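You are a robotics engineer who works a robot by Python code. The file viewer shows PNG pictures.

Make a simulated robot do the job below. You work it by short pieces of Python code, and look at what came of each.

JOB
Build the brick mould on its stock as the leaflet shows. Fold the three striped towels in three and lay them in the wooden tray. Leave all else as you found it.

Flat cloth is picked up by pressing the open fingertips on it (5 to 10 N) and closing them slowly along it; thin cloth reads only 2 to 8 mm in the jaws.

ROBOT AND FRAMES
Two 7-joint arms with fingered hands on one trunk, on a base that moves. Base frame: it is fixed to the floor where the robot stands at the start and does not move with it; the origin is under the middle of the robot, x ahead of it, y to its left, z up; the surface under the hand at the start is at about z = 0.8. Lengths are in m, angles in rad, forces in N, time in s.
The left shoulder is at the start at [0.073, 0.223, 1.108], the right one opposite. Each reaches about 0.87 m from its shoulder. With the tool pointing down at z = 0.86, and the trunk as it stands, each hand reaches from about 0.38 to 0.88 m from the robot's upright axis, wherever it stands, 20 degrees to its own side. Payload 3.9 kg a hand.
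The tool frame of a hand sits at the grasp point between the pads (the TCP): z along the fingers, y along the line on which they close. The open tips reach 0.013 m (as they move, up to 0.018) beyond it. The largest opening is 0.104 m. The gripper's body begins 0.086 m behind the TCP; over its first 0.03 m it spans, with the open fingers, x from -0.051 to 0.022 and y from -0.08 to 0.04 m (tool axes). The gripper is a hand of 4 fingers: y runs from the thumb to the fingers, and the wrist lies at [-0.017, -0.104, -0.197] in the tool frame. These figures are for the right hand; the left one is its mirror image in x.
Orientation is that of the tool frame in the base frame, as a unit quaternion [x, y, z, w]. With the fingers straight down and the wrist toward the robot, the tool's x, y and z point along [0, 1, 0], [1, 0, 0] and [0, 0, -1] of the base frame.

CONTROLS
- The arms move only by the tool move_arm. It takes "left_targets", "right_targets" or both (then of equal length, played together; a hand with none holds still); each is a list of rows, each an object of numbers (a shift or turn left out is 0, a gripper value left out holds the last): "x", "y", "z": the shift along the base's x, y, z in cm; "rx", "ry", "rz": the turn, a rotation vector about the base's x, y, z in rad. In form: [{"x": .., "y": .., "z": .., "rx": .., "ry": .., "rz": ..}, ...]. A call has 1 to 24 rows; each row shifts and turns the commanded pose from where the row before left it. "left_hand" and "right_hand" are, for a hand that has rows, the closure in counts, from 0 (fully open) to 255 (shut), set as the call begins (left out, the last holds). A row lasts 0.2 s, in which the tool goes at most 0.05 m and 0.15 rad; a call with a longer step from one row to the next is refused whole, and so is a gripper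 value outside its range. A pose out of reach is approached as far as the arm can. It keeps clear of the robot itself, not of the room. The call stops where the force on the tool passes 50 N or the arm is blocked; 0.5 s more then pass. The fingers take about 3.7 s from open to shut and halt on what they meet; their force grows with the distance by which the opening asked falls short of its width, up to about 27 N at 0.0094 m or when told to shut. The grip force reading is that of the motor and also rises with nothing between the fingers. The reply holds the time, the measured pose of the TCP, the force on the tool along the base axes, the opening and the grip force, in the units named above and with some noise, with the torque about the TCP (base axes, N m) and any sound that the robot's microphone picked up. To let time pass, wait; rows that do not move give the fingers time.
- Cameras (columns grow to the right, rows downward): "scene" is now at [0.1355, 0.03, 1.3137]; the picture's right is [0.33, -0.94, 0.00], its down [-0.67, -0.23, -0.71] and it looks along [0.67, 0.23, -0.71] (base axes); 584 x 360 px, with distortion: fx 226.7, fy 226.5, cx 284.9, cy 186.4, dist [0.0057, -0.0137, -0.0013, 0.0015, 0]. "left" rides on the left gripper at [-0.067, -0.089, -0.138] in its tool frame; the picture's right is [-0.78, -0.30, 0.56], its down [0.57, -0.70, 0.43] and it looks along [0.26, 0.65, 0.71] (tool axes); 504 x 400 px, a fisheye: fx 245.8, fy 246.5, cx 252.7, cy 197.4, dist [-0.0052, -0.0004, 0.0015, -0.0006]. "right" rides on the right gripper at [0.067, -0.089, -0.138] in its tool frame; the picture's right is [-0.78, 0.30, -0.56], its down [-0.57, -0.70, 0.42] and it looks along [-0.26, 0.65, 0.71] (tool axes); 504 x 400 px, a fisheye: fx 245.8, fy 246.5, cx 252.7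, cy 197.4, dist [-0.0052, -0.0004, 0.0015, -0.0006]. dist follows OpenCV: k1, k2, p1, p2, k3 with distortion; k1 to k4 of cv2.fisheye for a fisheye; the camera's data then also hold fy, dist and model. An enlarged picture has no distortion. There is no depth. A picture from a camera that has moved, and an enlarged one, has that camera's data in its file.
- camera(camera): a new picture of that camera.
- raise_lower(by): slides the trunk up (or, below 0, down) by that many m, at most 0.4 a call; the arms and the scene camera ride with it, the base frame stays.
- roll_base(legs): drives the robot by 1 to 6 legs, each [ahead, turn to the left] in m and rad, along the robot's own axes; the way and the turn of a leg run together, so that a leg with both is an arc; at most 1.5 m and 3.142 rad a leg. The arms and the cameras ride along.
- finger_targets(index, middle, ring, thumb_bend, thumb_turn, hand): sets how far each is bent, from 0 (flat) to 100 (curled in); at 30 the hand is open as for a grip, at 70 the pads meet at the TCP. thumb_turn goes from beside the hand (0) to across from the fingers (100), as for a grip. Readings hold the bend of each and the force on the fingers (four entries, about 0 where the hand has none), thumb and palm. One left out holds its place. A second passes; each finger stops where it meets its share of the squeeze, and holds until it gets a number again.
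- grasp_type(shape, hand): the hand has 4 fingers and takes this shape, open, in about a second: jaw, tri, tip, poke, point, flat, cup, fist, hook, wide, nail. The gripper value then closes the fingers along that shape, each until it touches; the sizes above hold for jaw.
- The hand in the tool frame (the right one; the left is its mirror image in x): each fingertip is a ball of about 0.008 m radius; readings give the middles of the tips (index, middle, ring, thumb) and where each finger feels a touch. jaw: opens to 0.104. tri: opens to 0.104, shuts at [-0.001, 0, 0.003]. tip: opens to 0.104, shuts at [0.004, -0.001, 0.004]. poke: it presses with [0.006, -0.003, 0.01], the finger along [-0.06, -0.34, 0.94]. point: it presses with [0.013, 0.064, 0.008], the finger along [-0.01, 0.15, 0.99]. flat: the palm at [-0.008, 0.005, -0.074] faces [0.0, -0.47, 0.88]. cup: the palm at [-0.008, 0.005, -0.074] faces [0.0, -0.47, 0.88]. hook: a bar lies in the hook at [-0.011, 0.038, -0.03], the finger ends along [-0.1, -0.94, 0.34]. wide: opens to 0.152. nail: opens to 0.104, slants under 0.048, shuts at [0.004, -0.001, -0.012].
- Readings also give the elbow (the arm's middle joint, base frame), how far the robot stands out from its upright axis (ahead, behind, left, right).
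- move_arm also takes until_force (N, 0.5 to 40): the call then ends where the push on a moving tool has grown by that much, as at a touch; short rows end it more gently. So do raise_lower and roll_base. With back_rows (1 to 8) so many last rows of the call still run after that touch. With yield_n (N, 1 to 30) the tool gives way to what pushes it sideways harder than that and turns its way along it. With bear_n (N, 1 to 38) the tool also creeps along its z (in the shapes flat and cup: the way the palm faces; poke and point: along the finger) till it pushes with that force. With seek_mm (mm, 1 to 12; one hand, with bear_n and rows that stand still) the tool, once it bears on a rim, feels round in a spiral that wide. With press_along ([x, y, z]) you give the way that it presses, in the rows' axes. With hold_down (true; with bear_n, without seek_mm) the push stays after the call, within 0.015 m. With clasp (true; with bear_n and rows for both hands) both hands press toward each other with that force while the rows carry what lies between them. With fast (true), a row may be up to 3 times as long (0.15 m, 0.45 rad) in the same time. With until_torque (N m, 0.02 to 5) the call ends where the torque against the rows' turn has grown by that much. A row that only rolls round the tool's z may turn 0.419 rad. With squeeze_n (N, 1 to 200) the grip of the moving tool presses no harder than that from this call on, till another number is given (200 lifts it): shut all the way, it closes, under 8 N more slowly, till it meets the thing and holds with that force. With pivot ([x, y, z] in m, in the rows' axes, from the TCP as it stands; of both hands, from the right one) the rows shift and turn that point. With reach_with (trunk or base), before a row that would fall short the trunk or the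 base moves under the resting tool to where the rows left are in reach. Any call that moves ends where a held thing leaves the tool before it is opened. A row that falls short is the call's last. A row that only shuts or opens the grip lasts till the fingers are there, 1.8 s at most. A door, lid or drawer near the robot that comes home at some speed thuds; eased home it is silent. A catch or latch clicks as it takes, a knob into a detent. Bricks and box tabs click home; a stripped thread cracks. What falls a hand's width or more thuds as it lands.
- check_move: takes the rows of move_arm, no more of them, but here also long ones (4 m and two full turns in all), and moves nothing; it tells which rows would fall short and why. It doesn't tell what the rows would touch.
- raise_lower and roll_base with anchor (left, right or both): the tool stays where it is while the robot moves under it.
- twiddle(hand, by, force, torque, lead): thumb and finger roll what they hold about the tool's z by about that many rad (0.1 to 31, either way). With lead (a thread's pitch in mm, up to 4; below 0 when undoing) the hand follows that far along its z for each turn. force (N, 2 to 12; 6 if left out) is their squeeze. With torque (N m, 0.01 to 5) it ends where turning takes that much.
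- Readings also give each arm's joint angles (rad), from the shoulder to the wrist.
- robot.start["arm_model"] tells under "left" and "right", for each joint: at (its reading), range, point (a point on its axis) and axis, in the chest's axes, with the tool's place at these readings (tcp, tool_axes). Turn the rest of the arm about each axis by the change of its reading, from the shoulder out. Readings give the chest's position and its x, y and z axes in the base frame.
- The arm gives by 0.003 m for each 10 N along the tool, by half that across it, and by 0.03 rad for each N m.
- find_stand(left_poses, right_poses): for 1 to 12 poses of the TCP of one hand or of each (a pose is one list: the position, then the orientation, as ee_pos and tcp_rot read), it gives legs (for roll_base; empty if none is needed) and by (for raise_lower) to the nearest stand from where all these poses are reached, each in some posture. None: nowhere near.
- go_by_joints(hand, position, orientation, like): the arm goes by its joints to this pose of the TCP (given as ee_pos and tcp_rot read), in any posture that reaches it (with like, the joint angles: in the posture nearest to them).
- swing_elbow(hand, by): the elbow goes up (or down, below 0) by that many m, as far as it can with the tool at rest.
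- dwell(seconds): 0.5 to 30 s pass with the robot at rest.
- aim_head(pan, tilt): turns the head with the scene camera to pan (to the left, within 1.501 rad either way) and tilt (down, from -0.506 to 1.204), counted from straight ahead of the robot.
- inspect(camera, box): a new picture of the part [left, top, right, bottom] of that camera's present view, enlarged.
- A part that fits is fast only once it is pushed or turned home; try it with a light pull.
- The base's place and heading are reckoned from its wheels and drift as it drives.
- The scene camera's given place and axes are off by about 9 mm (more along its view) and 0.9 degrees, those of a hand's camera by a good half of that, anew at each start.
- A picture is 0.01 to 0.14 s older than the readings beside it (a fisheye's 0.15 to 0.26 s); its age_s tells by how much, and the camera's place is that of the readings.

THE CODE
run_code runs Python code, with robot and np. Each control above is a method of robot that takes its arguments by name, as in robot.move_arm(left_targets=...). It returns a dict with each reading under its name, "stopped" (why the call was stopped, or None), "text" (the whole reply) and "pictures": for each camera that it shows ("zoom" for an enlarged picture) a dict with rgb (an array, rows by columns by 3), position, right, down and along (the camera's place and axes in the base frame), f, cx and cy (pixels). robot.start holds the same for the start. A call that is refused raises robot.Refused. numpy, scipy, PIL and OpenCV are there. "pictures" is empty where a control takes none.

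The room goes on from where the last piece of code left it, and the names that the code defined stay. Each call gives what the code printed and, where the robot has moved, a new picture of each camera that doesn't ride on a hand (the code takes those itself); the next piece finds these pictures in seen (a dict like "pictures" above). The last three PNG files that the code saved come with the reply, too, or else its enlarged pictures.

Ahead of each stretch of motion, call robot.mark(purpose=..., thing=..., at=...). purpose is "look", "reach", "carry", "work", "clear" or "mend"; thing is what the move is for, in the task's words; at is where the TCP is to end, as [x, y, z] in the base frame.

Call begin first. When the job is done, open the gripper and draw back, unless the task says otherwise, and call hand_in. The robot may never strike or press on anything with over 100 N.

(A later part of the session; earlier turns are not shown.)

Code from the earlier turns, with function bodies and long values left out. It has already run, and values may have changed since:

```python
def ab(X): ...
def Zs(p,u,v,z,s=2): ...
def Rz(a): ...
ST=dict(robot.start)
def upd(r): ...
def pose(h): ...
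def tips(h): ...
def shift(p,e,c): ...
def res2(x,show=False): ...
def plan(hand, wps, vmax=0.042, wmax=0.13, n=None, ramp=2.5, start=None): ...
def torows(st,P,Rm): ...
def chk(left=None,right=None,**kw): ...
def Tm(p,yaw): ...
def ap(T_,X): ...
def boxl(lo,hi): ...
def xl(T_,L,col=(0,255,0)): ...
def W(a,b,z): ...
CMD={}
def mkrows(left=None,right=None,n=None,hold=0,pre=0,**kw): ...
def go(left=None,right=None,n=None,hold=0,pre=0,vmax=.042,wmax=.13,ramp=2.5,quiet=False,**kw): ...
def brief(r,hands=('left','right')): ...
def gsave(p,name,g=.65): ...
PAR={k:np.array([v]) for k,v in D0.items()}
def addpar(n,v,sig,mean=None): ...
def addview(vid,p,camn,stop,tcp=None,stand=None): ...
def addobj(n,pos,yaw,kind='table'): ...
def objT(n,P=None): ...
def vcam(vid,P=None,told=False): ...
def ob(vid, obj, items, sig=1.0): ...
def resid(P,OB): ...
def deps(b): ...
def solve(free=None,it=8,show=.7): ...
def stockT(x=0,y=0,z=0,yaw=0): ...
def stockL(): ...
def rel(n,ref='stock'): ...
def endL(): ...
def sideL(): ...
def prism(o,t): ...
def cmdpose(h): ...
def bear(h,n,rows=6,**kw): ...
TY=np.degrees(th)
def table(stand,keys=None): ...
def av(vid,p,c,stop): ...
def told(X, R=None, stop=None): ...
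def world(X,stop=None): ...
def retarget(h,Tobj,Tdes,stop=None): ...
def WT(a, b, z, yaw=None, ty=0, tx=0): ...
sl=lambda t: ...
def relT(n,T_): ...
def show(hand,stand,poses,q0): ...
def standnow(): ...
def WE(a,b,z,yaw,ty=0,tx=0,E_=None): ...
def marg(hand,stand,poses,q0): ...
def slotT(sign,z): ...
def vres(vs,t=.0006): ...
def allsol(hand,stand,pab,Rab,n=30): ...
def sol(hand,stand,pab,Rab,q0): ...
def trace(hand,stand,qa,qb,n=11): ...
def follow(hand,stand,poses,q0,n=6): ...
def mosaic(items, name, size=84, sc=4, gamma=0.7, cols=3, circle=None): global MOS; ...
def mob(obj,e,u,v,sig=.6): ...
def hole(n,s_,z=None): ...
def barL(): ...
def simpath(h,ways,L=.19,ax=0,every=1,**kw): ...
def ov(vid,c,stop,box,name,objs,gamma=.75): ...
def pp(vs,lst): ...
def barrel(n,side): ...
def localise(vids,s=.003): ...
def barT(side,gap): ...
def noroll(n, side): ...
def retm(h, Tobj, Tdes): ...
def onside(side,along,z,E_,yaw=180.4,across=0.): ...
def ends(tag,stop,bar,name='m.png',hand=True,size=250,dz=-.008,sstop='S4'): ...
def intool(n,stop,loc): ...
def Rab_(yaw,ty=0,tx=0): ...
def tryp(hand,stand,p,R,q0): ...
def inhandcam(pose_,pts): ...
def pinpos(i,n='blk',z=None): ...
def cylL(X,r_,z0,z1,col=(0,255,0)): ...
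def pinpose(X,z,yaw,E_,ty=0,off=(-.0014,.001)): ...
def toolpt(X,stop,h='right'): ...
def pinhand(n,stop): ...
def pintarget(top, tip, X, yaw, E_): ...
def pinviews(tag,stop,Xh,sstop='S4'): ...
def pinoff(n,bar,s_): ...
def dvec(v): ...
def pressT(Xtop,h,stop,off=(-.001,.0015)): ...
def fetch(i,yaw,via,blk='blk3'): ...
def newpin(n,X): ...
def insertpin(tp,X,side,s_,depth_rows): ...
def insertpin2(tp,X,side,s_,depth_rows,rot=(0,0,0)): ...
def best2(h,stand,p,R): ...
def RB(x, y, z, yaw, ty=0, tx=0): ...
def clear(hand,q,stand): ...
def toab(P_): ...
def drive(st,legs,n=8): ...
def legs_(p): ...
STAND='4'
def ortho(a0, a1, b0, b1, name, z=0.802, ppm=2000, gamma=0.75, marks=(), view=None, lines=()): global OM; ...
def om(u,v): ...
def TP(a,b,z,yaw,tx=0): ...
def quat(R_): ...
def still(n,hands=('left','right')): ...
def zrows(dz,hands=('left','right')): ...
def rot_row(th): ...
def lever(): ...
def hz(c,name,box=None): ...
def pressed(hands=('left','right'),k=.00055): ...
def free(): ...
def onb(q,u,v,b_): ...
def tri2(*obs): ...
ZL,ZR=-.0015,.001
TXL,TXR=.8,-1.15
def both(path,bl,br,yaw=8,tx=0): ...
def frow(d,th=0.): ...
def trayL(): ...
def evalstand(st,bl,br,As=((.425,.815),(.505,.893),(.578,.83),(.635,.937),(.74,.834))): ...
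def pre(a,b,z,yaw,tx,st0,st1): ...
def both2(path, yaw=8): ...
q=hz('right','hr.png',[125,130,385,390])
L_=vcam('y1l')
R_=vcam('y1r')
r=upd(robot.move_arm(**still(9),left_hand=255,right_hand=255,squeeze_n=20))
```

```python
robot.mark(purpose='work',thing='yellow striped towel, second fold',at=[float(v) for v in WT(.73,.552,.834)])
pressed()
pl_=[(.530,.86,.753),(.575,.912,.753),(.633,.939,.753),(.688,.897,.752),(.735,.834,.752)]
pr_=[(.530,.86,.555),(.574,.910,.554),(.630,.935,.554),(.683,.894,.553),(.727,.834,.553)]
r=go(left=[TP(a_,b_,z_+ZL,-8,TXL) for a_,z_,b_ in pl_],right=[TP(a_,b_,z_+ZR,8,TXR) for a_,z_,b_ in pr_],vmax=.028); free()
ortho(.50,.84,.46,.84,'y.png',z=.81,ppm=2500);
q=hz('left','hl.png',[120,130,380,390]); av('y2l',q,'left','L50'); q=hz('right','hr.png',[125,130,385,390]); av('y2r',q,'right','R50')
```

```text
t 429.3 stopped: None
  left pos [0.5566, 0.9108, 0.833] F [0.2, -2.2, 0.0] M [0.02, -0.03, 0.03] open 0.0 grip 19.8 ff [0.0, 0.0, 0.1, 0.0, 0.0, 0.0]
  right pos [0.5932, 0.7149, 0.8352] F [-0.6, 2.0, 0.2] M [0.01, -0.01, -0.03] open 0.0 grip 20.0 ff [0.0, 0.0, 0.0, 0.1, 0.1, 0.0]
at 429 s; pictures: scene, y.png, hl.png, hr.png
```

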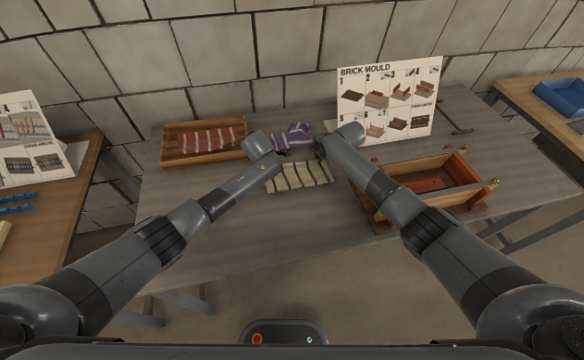

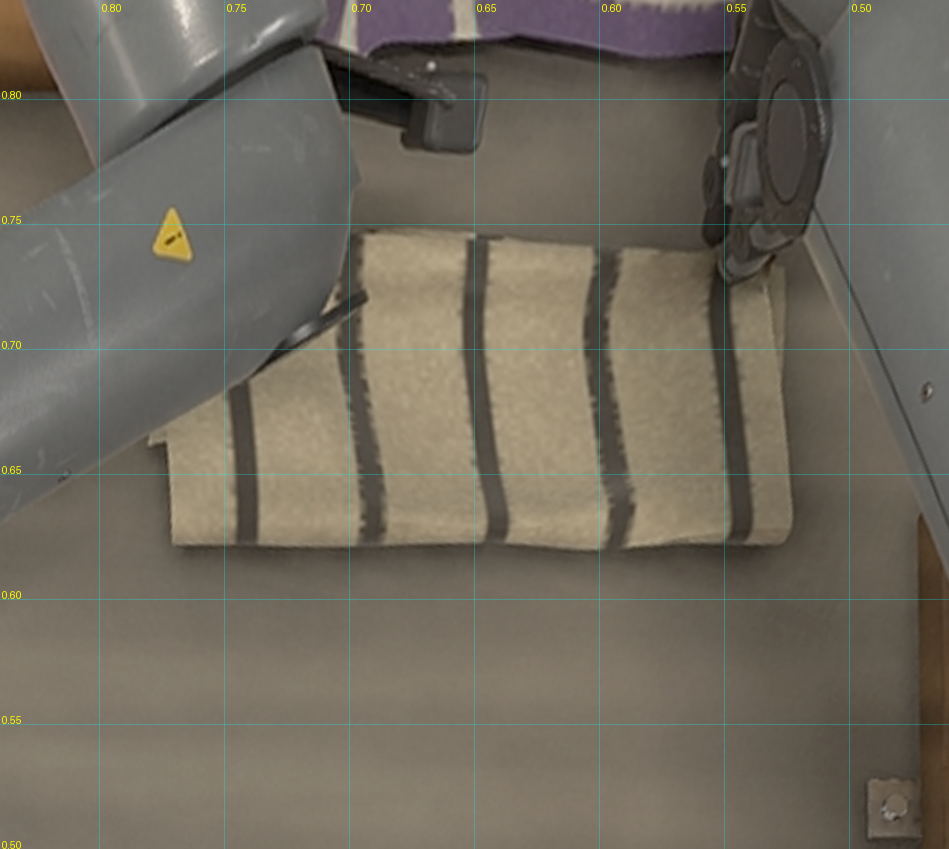

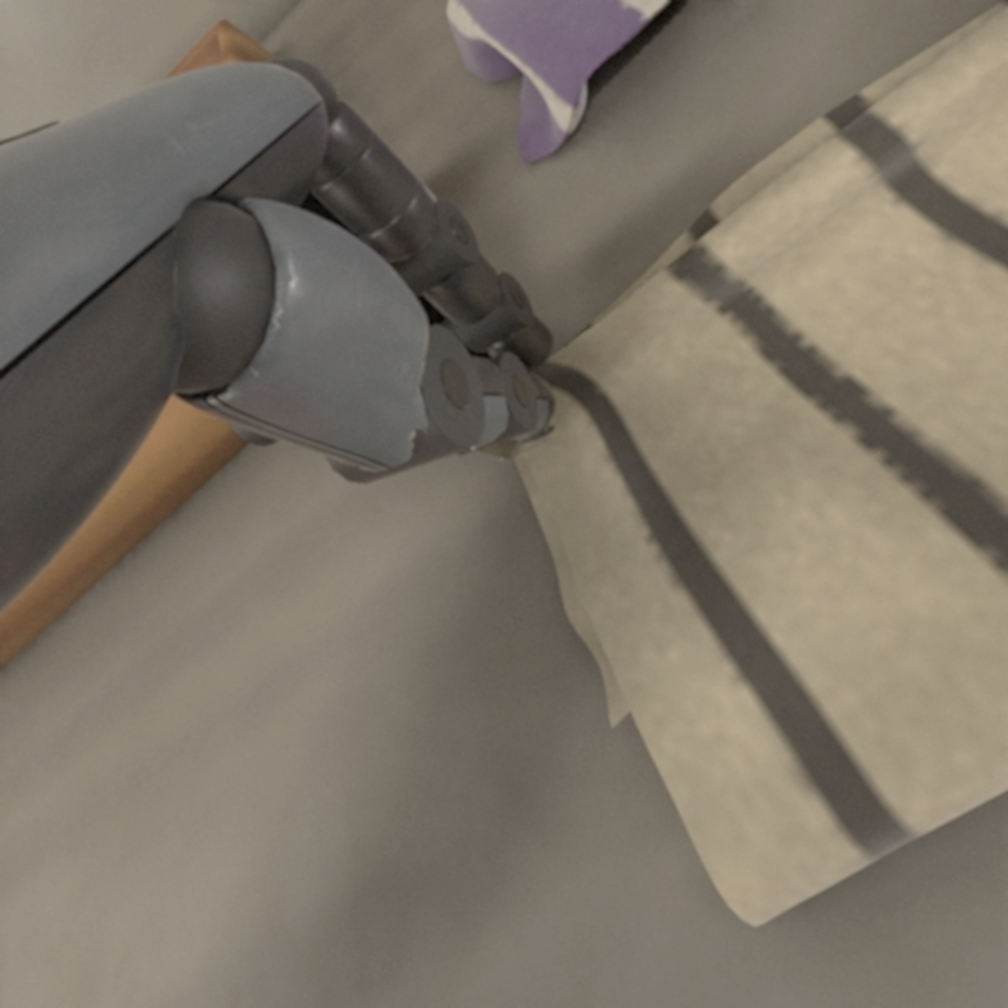

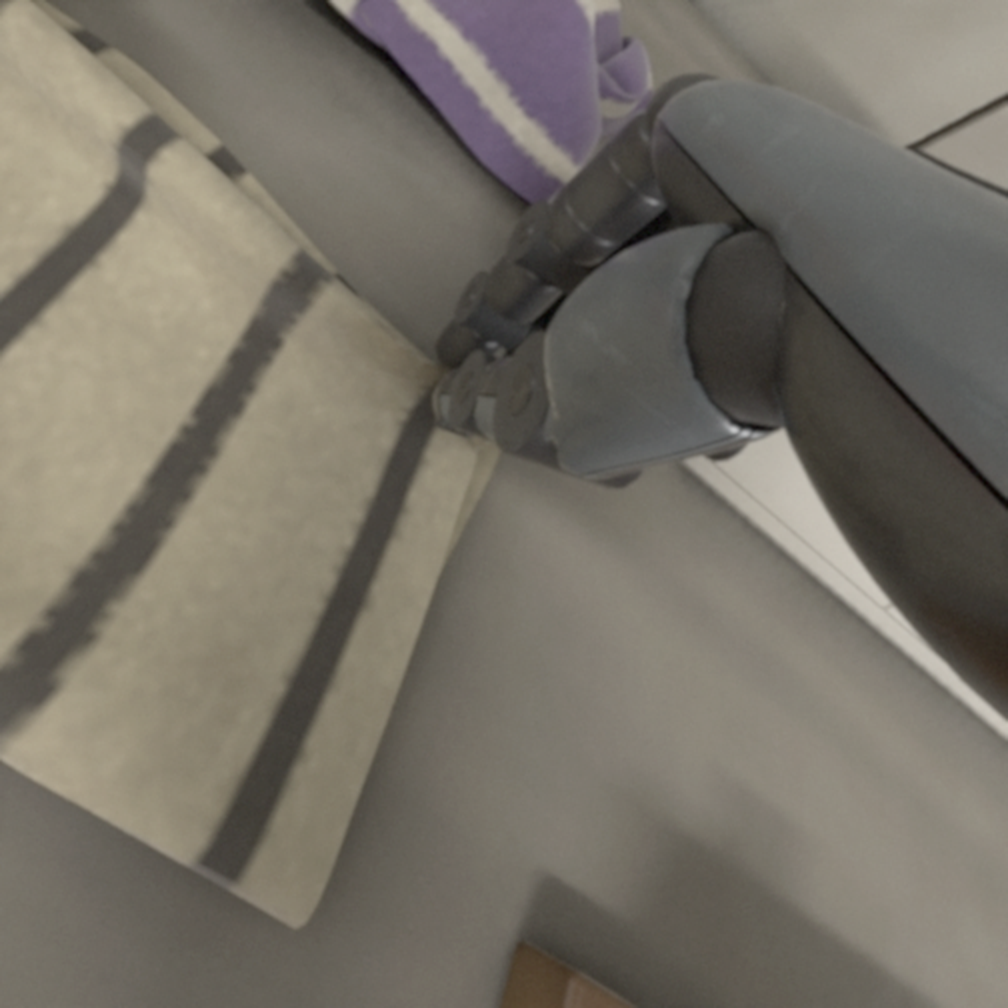

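```python
robot.mark(purpose='reach',thing='folded yellow towel, near fold',at=[float(v) for v in WT(.65,.552,.82)])
r=go(left=[TP(.731,.752,.834+ZL,-8,TXL)],right=[TP(.723,.553,.834+ZR,8,TXR)],n=5,left_hand=150,right_hand=150,quiet=True)
r=go(**both2([(.715,.852,.751,.552),(.655,.85,.747,.55,-2)]),vmax=.025,left_hand=90,right_hand=90)
ortho(.50,.84,.46,.84,'y.png',z=.81,ppm=2500);
q=hz('left','hl.png',[120,110,400,390]); av('y3l',q,'left','L50'); q=hz('right','hr.png',[105,110,385,390]); av('y3r',q,'right','R50')
```

```text
t 433.2 stopped: None
  left pos [0.4791, 0.8885, 0.8486] F [0.3, -0.2, 0.0] M [0.03, 0.04, 0.02] open 0.0677 grip 0.1 ff [0.1, 0.0, 0.0, 0.1, 0.0, 0.0]
  right pos [0.5237, 0.6959, 0.8514] F [0.0, 0.0, -0.3] M [0.01, -0.02, 0.0] open 0.0681 grip 0.0 ff [0.0, 0.0, 0.1, 0.1, 0.1, 0.0]
at 433 s; pictures: scene, y.png, hl.png, hr.png
```

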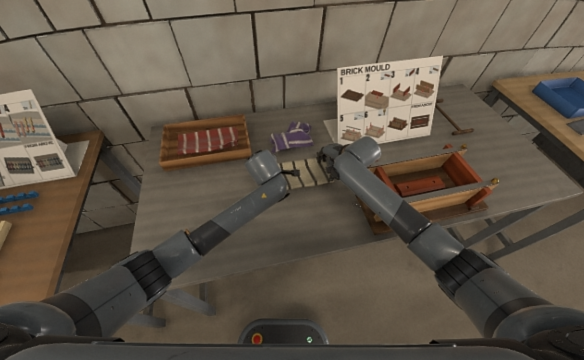

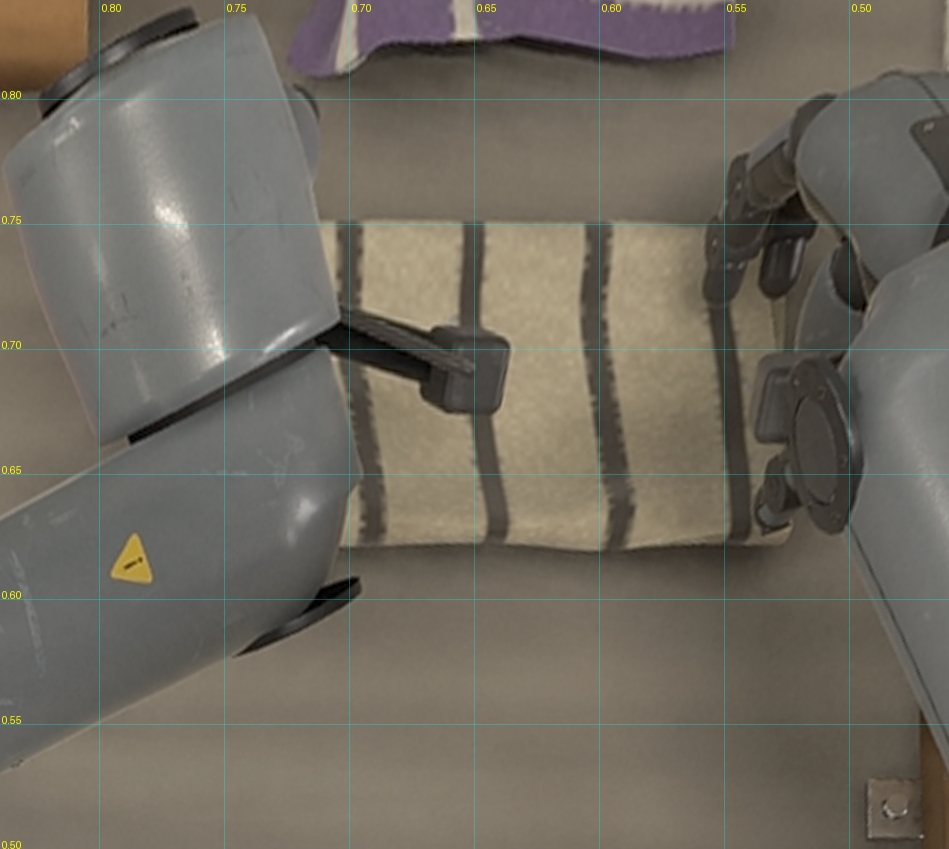

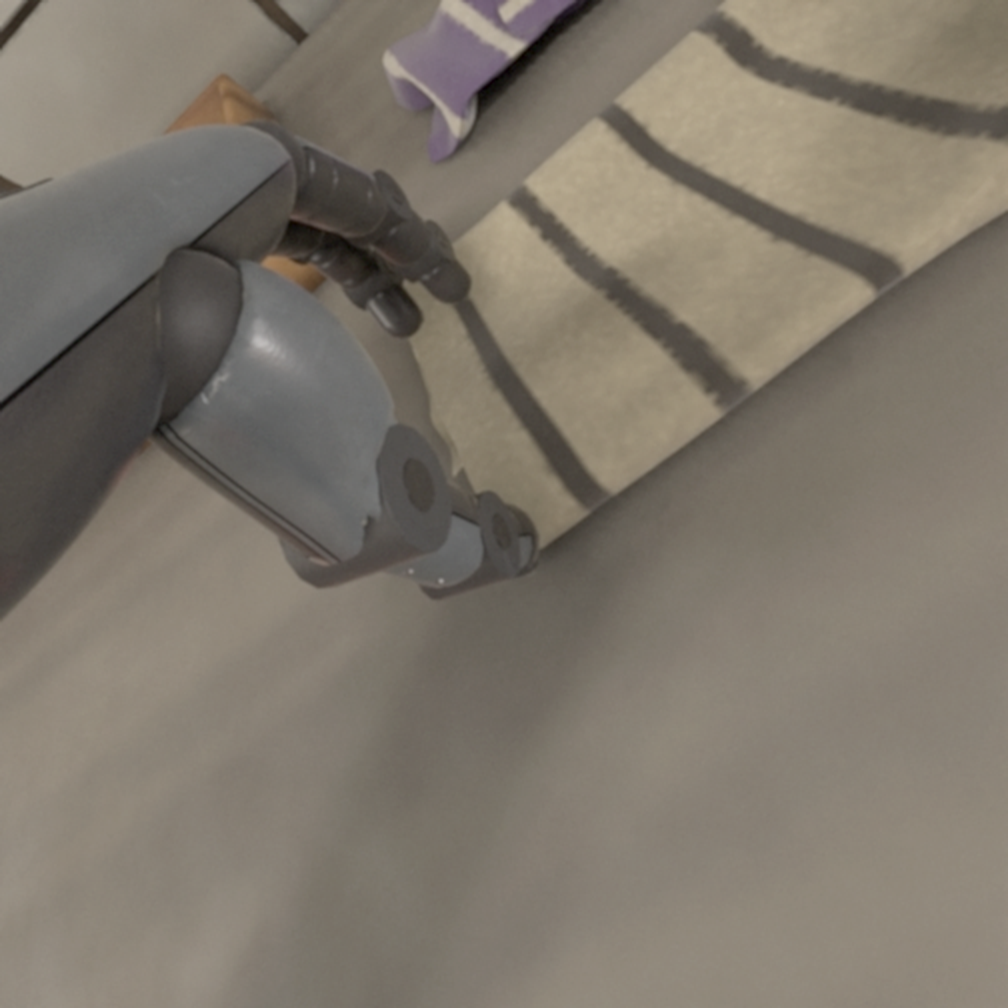

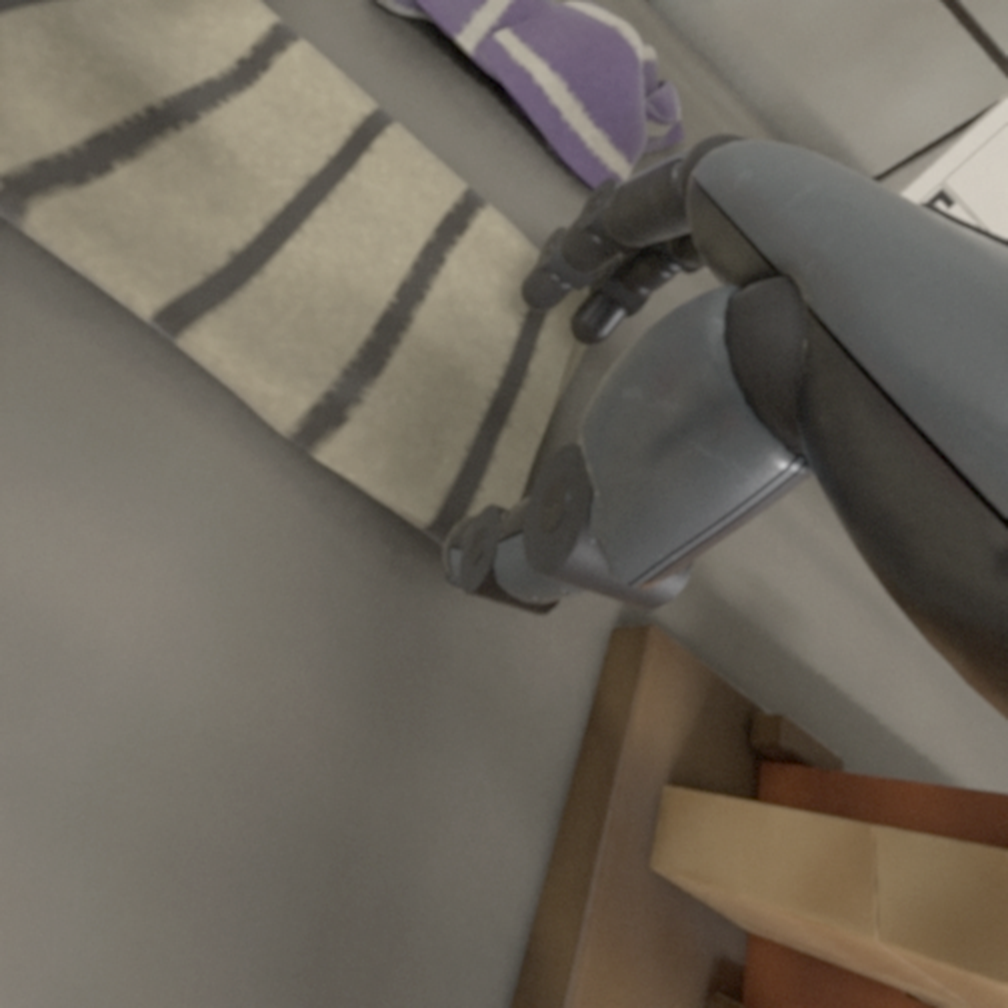

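```python
L_=vcam('y3l'); R_=vcam('y3r')
print(tri2((L_,893,281),(R_,162,330)),tri2((L_,608,110),(R_,380,117)))
for z_ in(.804,.81): print(z_,[ab(Zs(L_,u,v,z_)).round(3) for u,v in((602,502),(738,398),(893,281))],[ab(Zs(R_,u,v,z_)).round(3) for u,v in((437,537),(300,445),(162,330))])
print('left edge',[ab(Zs(L_,u,v,.806)).round(3) for u,v in((452,478),(430,410),(412,345))],'right edge',[ab(Zs(R_,u,v,.806)).round(3) for u,v in((525,495),(560,395),(585,345))])
for h in('left','right'):
    x,R0=pose(h); print(h,[ab(world(x+R0@np.array(t))).round(4) for t in ST[h+'_fingertips']])
```

```text
(array([0.6191, 0.6399, 0.8197]), np.float64(0.0017)) (array([0.7323, 0.65  , 0.8236]), np.float64(0.0005))
0.804 [array([0.623, 0.738, 0.804]), array([0.623, 0.687, 0.804]), array([0.623, 0.635, 0.804])] [array([0.626, 0.542, 0.804]), array([0.624, 0.593, 0.804]), array([0.627, 0.644, 0.804])]
0.81 [array([0.62 , 0.736, 0.81 ]), array([0.621, 0.687, 0.81 ]), array([0.621, 0.637, 0.81 ])] [array([0.624, 0.544, 0.81 ]), array([0.622, 0.593, 0.81 ]), array([0.625, 0.642, 0.81 ])]
left edge [array([0.66 , 0.78 , 0.806]), array([0.69 , 0.778, 0.806]), array([0.723, 0.773, 0.806])] right edge [array([0.655, 0.521, 0.806]), array([0.699, 0.525, 0.806]), array([0.729, 0.524, 0.806])]
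left [array([0.6947, 0.7311, 0.8457]), array([0.6979, 0.7531, 0.8455]), array([0.6513, 0.779 , 0.9026]), array([0.6144, 0.7537, 0.8441])]
right [array([0.6942, 0.5664, 0.8503]), array([0.6972, 0.5448, 0.85  ]), array([0.6486, 0.5191, 0.9053]), array([0.6131, 0.5444, 0.8469])]
at 433 s; pictures: none, as the robot has not moved
```

```python
r=go(left=[TP(.650,.744,.826+ZL,-8,-3.8+TXL)],right=[TP(.650,.549,.826+ZR,8,-2.3+TXR)],vmax=.02,quiet=True)
r=upd(robot.move_arm(**zrows([-.4,-.4,-.4,-.4]),until_force=2)); CMD.clear(); brief(r)
r=upd(robot.move_arm(**still(4),bear_n=6)); brief(r); lever()
for h in('left','right'): print(h,ab(world(pose(h)[0])))
hz('left','hl.png',[160,165,330,335]); hz('right','hr.png',[175,165,345,335]);
```

```text
t 435.7 stopped: stopped in row 4 (left hand): the force on the tool changed by as much as was asked; the commanded pose now lies on the row's line, as far along as the tool got
  left pos [0.4756, 0.8843, 0.8175] F [0.3, 0.6, 0.8] M [-0.05, 0.05, -0.03] open 0.0677 grip 0.0 ff [0.0, 0.0, 0.0, 0.1, 0.7, 0.0]
  right pos [0.5195, 0.6937, 0.8199] F [-0.1, 0.0, -0.1] M [0.0, -0.02, -0.01] open 0.0681 grip 0.1 ff [0.0, 0.1, 0.0, 0.1, 0.0, 0.0]
  > left_touch: [-, -, -, [-0.0038, -0.0481, 0.0117]]
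t 437.0 stopped: None
  left pos [0.4748, 0.8841, 0.8169] F [0.0, 0.6, 4.1] M [-0.11, 0.14, -0.03] open 0.0651 grip 0.1 ff [0.0, 0.0, 0.0, 0.0, 4.0, 0.1]
  right pos [0.5195, 0.694, 0.8172] F [-0.5, 0.2, 4.8] M [-0.14, 0.15, -0.03] open 0.0651 grip 0.1 ff [0.1, 0.0, 0.1, 0.0, 5.1, 0.0]
  > left_mean force: [0.27, 0.65, 4.15]
  > left_touch: [-, -, -, [-0.0036, -0.0463, 0.0118]]
  > right_mean force: [-0.06, -0.01, 3.81]
  > right_touch: [-, -, -, [0.0041, -0.0484, 0.0124]]
left Fz 4.1 lever a -0.039 b -0.018
right Fz 4.8 lever a -0.037 b -0.021
left [0.6502 0.7444 0.8169]
right [0.6503 0.5491 0.8172]
at 437 s; pictures: scene, hl.png, hr.png
```

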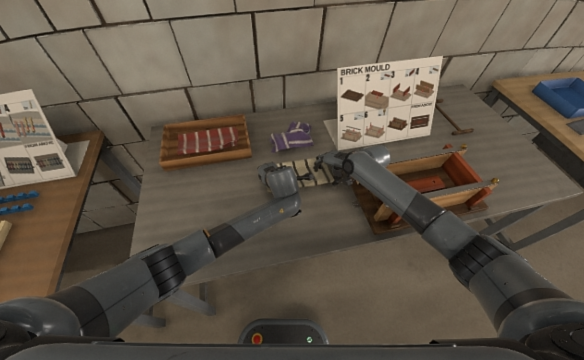

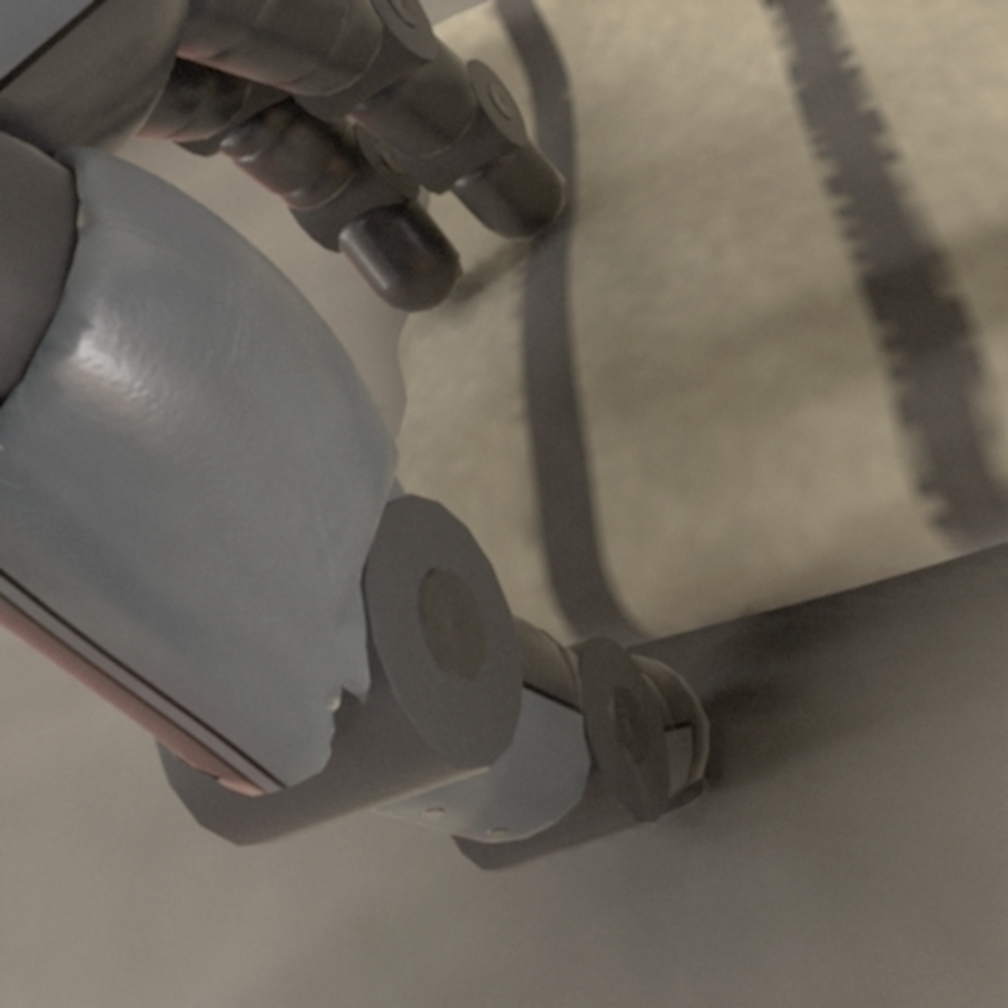

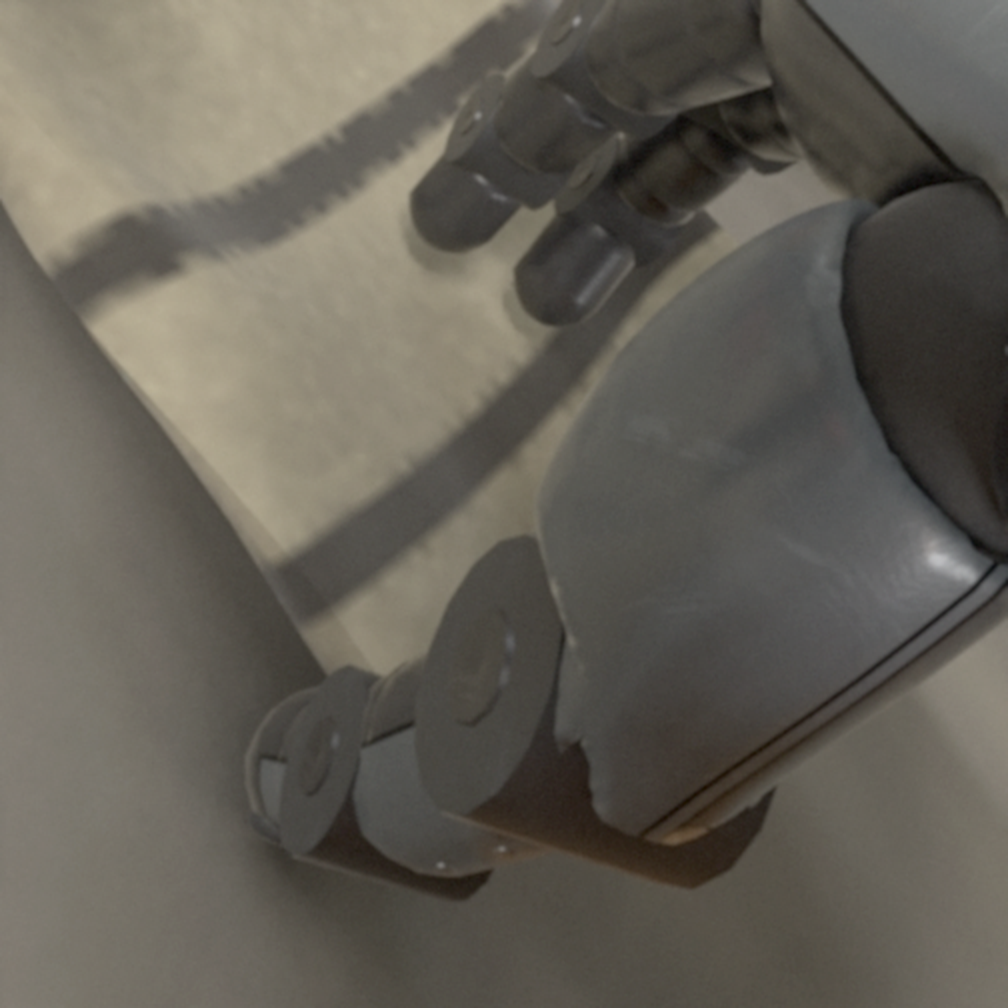

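```python
robot.mark(purpose='work',thing='folded yellow towel, pinch the near fold',at=[float(v) for v in WT(.675,.549,.818)])
r=upd(robot.move_arm(left_targets=[rot_row(.014)]*2+[dict(x=0.)]*2,right_targets=[rot_row(.014)]*2+[dict(x=0.)]*2,bear_n=6)); brief(r); lever()
for h in('left','right'):
    x,R0=pose(h); print(h,[ab(world(x+R0@np.array(t))).round(4) for t in ST[h+'_fingertips']])
```

```text
t 438.3 stopped: None
  left pos [0.4756, 0.884, 0.8163] F [0.8, 0.5, 6.6] M [-0.19, 0.27, -0.01] open 0.0684 grip 0.1 ff [0.0, 0.0, 0.0, 0.0, 6.5, 0.0]
  right pos [0.5194, 0.6941, 0.817] F [0.0, -0.3, 5.3] M [-0.17, 0.17, 0.01] open 0.0666 grip 0.0 ff [0.0, 0.0, 0.0, 0.0, 5.5, 0.1]
  > left_mean force: [0.89, 0.49, 5.64]
  > left_touch: [-, -, -, [-0.0041, -0.0482, 0.0121]]
  > right_mean force: [0.16, -0.41, 5.14]
  > right_touch: [-, -, -, [0.004, -0.0481, 0.0125]]
left Fz 6.6 lever a -0.046 b -0.019
right Fz 5.3 lever a -0.039 b -0.024
left [array([0.6937, 0.7425, 0.8158]), array([0.689 , 0.7642, 0.8159]), array([0.633 , 0.7706, 0.87  ]), array([0.6101, 0.7353, 0.81  ])]
right [array([0.681 , 0.5788, 0.8176]), array([0.6916, 0.5597, 0.8169]), array([0.6543, 0.5164, 0.87  ]), array([0.6135, 0.5293, 0.8101])]
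at 438 s; pictures: scene
```

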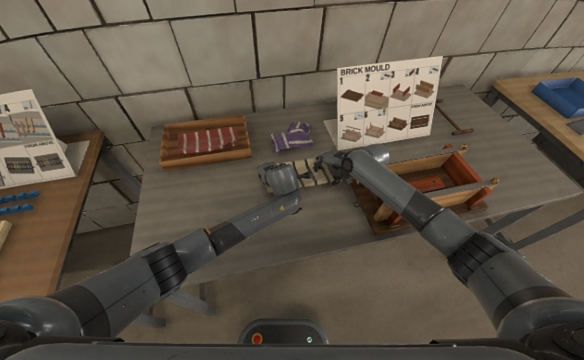

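```python
print(R0)
# which one-letter / short globals do my helpers rely on?
import types
used={}
def names(co):
    s=set(co.co_names)
    for c in co.co_consts:
        if isinstance(c,types.CodeType): s|=names(c)
    return s
G=dict(globals())
for k,v in G.items():
    if isinstance(v,types.FunctionType) and v.__globals__ is globals():
        for n_ in names(v.__code__):
            if n_ in G and not callable(G[n_]) and not isinstance(G[n_],types.ModuleType): used.setdefault(n_,[]).append(k)
for k,v in used.items(): print(k,v[:6])
```

```text
[[-0.6717  0.7388  0.0545]
 [ 0.7405  0.6675  0.0785]
 [ 0.0216  0.0931 -0.9954]]
robot ['zoom', 'cam', 'brief', 'chk', 'go', 'bear']
Z0 ['res', 'res2']
groups ['res', 'res2']
obs ['res', 'res2']
MNT ['C', 'solve']
B ['ab', 'W']
A ['ab', 'W']
AM ['fk', 'ik', 'reach', 'swivels', 'allsol']
r_ ['ik', 'seg', 'clear', 'plan', 'solve']
R0 ['Rdown']
ST ['upd', 'pose', 'table', 'tips', 'cmdpose', 'standnow']
rng ['reach', 'allsol']
tasks ['table']
LF ['d_leaf']
TP0 ['res2']
FT ['res2']
CMD ['go', 'cmdpose', 'bear', 'insertpin', 'insertpin2', 'pressed']
Rm ['sl']
PRI ['addpar', 'solve', 'newpin']
PAR ['addpar', 'addview', 'objT', 'vcam', 'solve', 'stockL']
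VIEWS ['addview', 'vcam', 'ob', 'deps', 'pp', 'localise']
OBS ['ob', 'solve', 'vres']
D0 ['resid', 'stockL', 'endL', 'sideL']
SD ['solve']
STAND ['av', 'told', 'world', 'standnow', 'simpath', 'intool']
TY ['WT', 'standnow', 'simpath', 'pintarget', 'toab']
E ['WE']
MOS ['mosaic', 'mob']
EP_ ['fetch']
E_cur ['insertpin2']
qf ['best2']
qn ['best2']
goal ['legs_']
st ['legs_']
OM ['ortho', 'om']
SS ['ortho']
Av ['ortho']
Bv ['ortho', 'onb']
Bt ['rot_row', 'lever']
At ['lever', 'frow']
ZR ['both', 'both2']
ZL ['both', 'both2']
TXR ['both', 'both2']
TXL ['both', 'both2']
at 438 s; pictures: none, as the robot has not moved
```

```python
R0=np.array([[0,1,0],[1,0,0],[0,0,-1.]])
def tipsab():
    for h_ in('left','right'):
        x_,Rr_=pose(h_); print(h_,[ab(world(x_+Rr_@np.array(t_))).round(4).tolist() for t_ in ST[h_+'_fingertips']])
def tabR(h_):
    return Rz(-np.radians(TY)+PAR['B_'+STAND][2])@pose(h_)[1]
print(np.round(Rz(-np.radians(TY)+PAR['B_'+STAND][2])@TP(.65,.744,.83,-8,0)[1],3))
robot.mark(purpose='mend',thing='folded yellow towel, square the hands to the near fold',at=[float(v) for v in WT(.65,.549,.818)])
pressed()
wl=[(pose('left')[0]+[0,0,.012],pose('left')[1]),TP(.650,.744,.838+ZL,-4,-3.3+TXL),TP(.650,.744,.827+ZL,-8,-3.3+TXL)]
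wr=[(pose('right')[0]+[0,0,.012],pose('right')[1]),TP(.650,.549,.838+ZR,12,-2+TXR),TP(.650,.549,.827+ZR,8,-2+TXR)]
r=go(left=wl,right=wr,vmax=.015); free(); tipsab()
hz('left','hl.png',[120,110,400,390]); hz('right','hr.png',[105,110,385,390]);
```

```text
[[ 0.139  0.99   0.   ]
 [ 0.99  -0.139  0.   ]
 [ 0.     0.    -1.   ]]
t 440.2 stopped: None
  left pos [0.4746, 0.8847, 0.8251] F [-0.1, 0.4, -0.6] M [-0.06, -0.05, -0.02] open 0.0659 grip 0.0 ff [0.0, 0.0, 0.0, 0.0, 0.0, 0.1]
  right pos [0.5194, 0.694, 0.8268] F [0.5, -0.3, 0.9] M [0.0, 0.12, 0.06] open 0.0655 grip 0.1 ff [0.0, 0.1, 0.1, 0.1, 0.0, 0.0]
left [[0.6895, 0.7285, 0.8233], [0.6927, 0.7505, 0.8232], [0.6445, 0.7765, 0.8788], [0.6086, 0.751, 0.8202]]
right [[0.6894, 0.5659, 0.8258], [0.6926, 0.5443, 0.8255], [0.6441, 0.5182, 0.8807], [0.6086, 0.5433, 0.8213]]
at 440 s; pictures: scene, hl.png, hr.png
```

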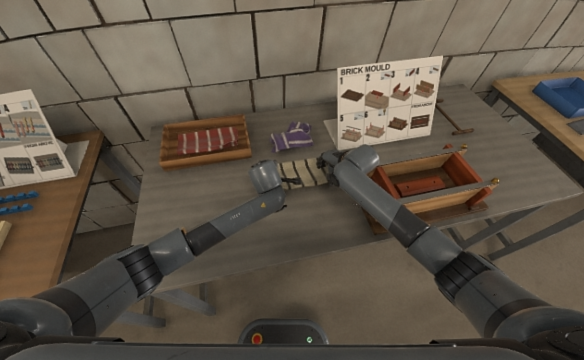

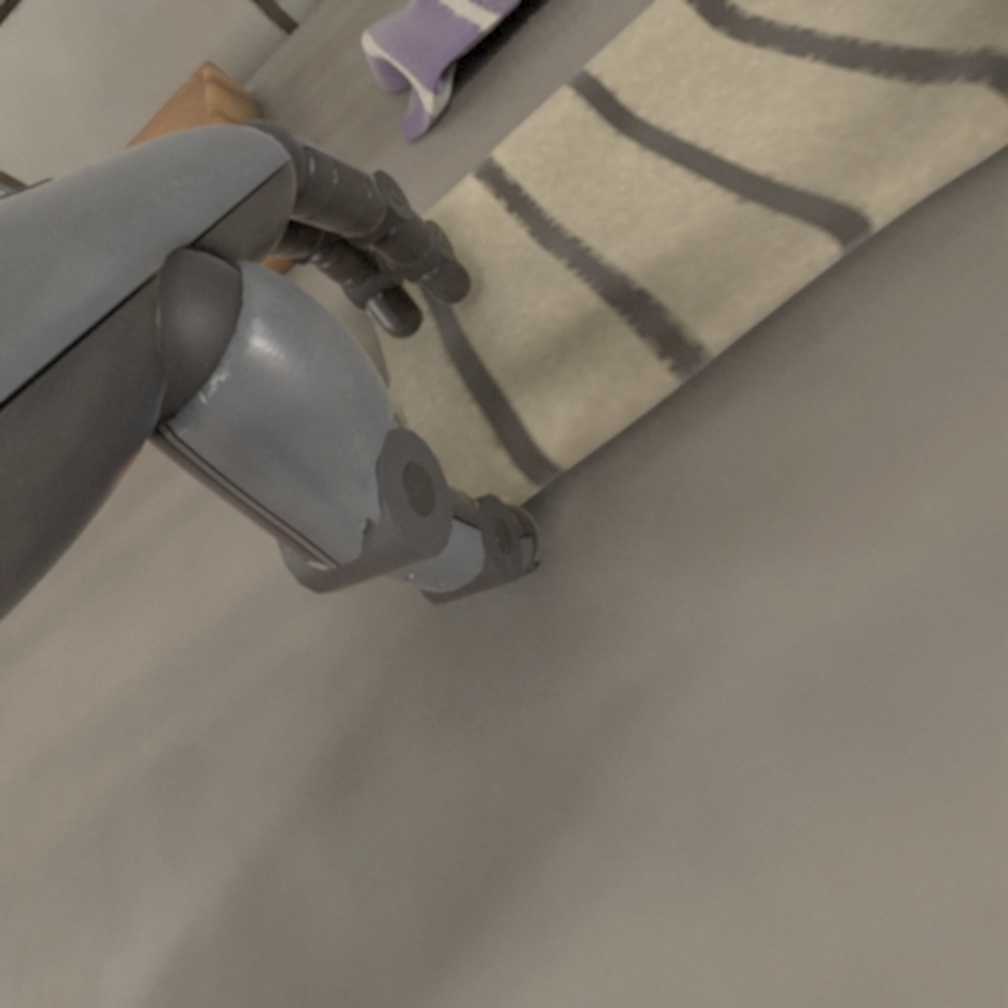

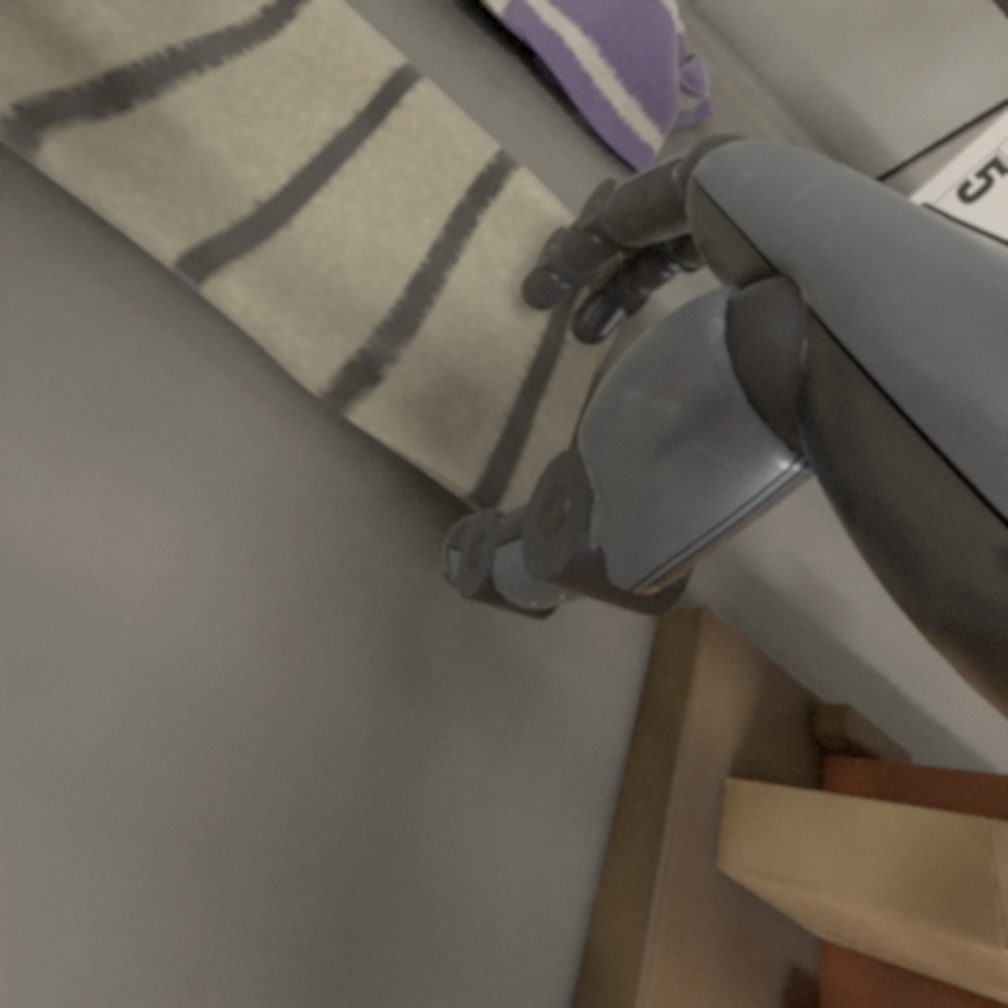

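```python
robot.mark(purpose='reach',thing='folded yellow towel, near fold',at=[float(v) for v in WT(.65,.549,.817)])
r=upd(robot.move_arm(**zrows([-.4,-.4,-.4,-.4]),until_force=2)); CMD.clear(); brief(r)
r=upd(robot.move_arm(**still(4),bear_n=6)); brief(r); lever(); tipsab()
```

```text
t 441.6 stopped: stopped in row 4 (left hand): the force on the tool changed by as much as was asked; the commanded pose now lies on the row's line, as far along as the tool got
  left pos [0.4743, 0.8843, 0.8139] F [-0.1, -0.2, 0.5] M [0.02, 0.0, 0.02] open 0.0659 grip 0.1 ff [0.0, 0.1, 0.0, 0.1, 0.3, 0.0]
  right pos [0.5199, 0.6942, 0.8159] F [-0.1, 0.2, 0.1] M [-0.01, -0.01, -0.01] open 0.0659 grip 0.1 ff [0.0, 0.0, 0.0, 0.1, 0.1, 0.1]
t 442.9 stopped: None
  left pos [0.4741, 0.8841, 0.8136] F [-0.1, 0.4, 4.3] M [0.0, 0.17, -0.01] open 0.0655 grip 0.2 ff [0.0, 0.0, 0.0, 0.0, 3.9, 0.0]
  right pos [0.5201, 0.6945, 0.8157] F [0.3, 0.2, 7.3] M [-0.12, 0.32, -0.01] open 0.0696 grip 0.1 ff [0.1, 0.0, 0.1, 0.0, 7.2, 0.0]
  > left_mean force: [0.36, 0.21, 4.67]
  > left_touch: [-, -, -, [-0.0037, -0.0486, 0.0122]]
  > right_mean force: [0.14, 0.16, 5.17]
  > right_touch: [-, -, -, [0.0048, -0.0487, 0.0121]]
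left Fz 4.3 lever a -0.038 b 0.009
right Fz 7.3 lever a -0.046 b -0.006
left [[0.6889, 0.728, 0.8117], [0.6921, 0.75, 0.8116], [0.644, 0.7758, 0.8674], [0.6074, 0.7506, 0.8091]]
right [[0.6903, 0.5659, 0.8146], [0.6934, 0.5444, 0.8143], [0.6448, 0.5185, 0.8696], [0.6093, 0.5439, 0.8103]]
at 443 s; pictures: scene
```

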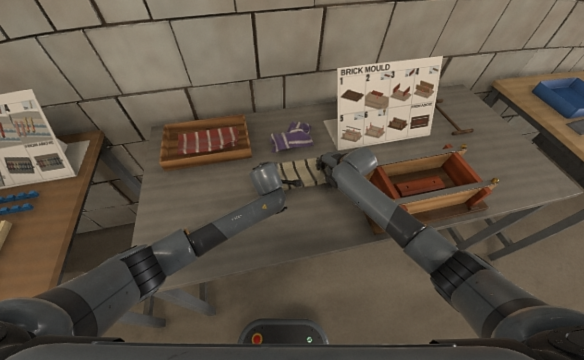

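```python
robot.mark(purpose='work',thing='folded yellow towel, pinch the near fold',at=[float(v) for v in WT(.675,.549,.818)])
r=upd(robot.move_arm(left_targets=[rot_row(.009)]*2+[dict(x=0.)]*2,right_targets=[rot_row(.013)]*2+[dict(x=0.)]*2,bear_n=6)); brief(r); lever(); tipsab()
```

```text
t 444.1 stopped: None
  left pos [0.4747, 0.8841, 0.8134] F [-0.6, 1.6, 6.4] M [0.02, 0.07, -0.03] open 0.0684 grip 0.1 ff [0.1, 0.0, 0.0, 0.1, 3.8, 0.0]
  right pos [0.5199, 0.6942, 0.8142] F [-0.2, 0.4, 4.9] M [-0.03, -0.11, -0.02] open 0.0651 grip 0.1 ff [0.0, 0.0, 0.0, 0.1, 1.2, 0.0]
  > left_mean force: [-0.24, 1.23, 6.3]
  > left_touch: [-, -, -, [-0.0044, -0.0484, 0.0119]]
  > right_mean force: [-0.07, 0.25, 4.55]
  > right_touch: [-, -, -, [0.0033, -0.0482, 0.0119]]
left Fz 6.4 lever a -0.010 b 0.006
right Fz 4.9 lever a 0.020 b -0.011
left [[0.6894, 0.7278, 0.8109], [0.6927, 0.7498, 0.8108], [0.6454, 0.7757, 0.8673], [0.6075, 0.7504, 0.8095]]
right [[0.6901, 0.5656, 0.8123], [0.6929, 0.5438, 0.8129], [0.6454, 0.5187, 0.8685], [0.6085, 0.543, 0.8105]]
at 444 s; pictures: scene
```

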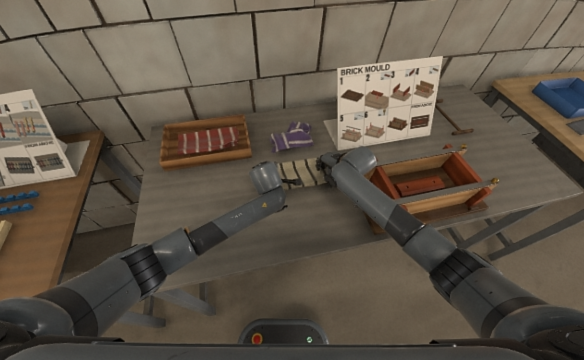

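```python
rows_=[frow(.25)]*10+[dict(x=0.)]*2
r=upd(robot.move_arm(left_targets=rows_,right_targets=rows_,bear_n=6,left_hand=255,right_hand=255,squeeze_n=22)); brief(r); lever(); tipsab()
ortho(.50,.84,.46,.84,'y.png',z=.81,ppm=2500);
hz('left','hl.png',[150,150,350,350]); hz('right','hr.png',[155,150,355,350]);
```

```text
t 447.0 stopped: None
  left pos [0.4989, 0.8887, 0.8153] F [1.3, -2.5, 7.1] M [0.0, 0.02, -0.02] open 0.0 grip 11.7 ff [0.1, 0.1, 0.0, 0.1, 0.0, 0.1]
  right pos [0.5444, 0.7025, 0.8164] F [0.3, 3.2, 7.6] M [-0.03, -0.06, -0.01] open 0.0 grip 14.6 ff [0.0, 0.0, 0.0, 0.0, 0.0, 0.0]
  > left_mean force: [1.59, -2.48, 6.6]
  > right_mean force: [0.11, 3.55, 7.19]
left Fz 7.1 lever a -0.003 b 0.001
right Fz 7.6 lever a 0.007 b -0.006
left [[0.6766, 0.7357, 0.8109], [0.6839, 0.7533, 0.8113], [0.6699, 0.7749, 0.8691], [0.6583, 0.7452, 0.8108]]
right [[0.6795, 0.5594, 0.8131], [0.6865, 0.5415, 0.8115], [0.6713, 0.5209, 0.8705], [0.6616, 0.5488, 0.8108]]
at 448 s; pictures: scene, y.png, hl.png, hr.png
```

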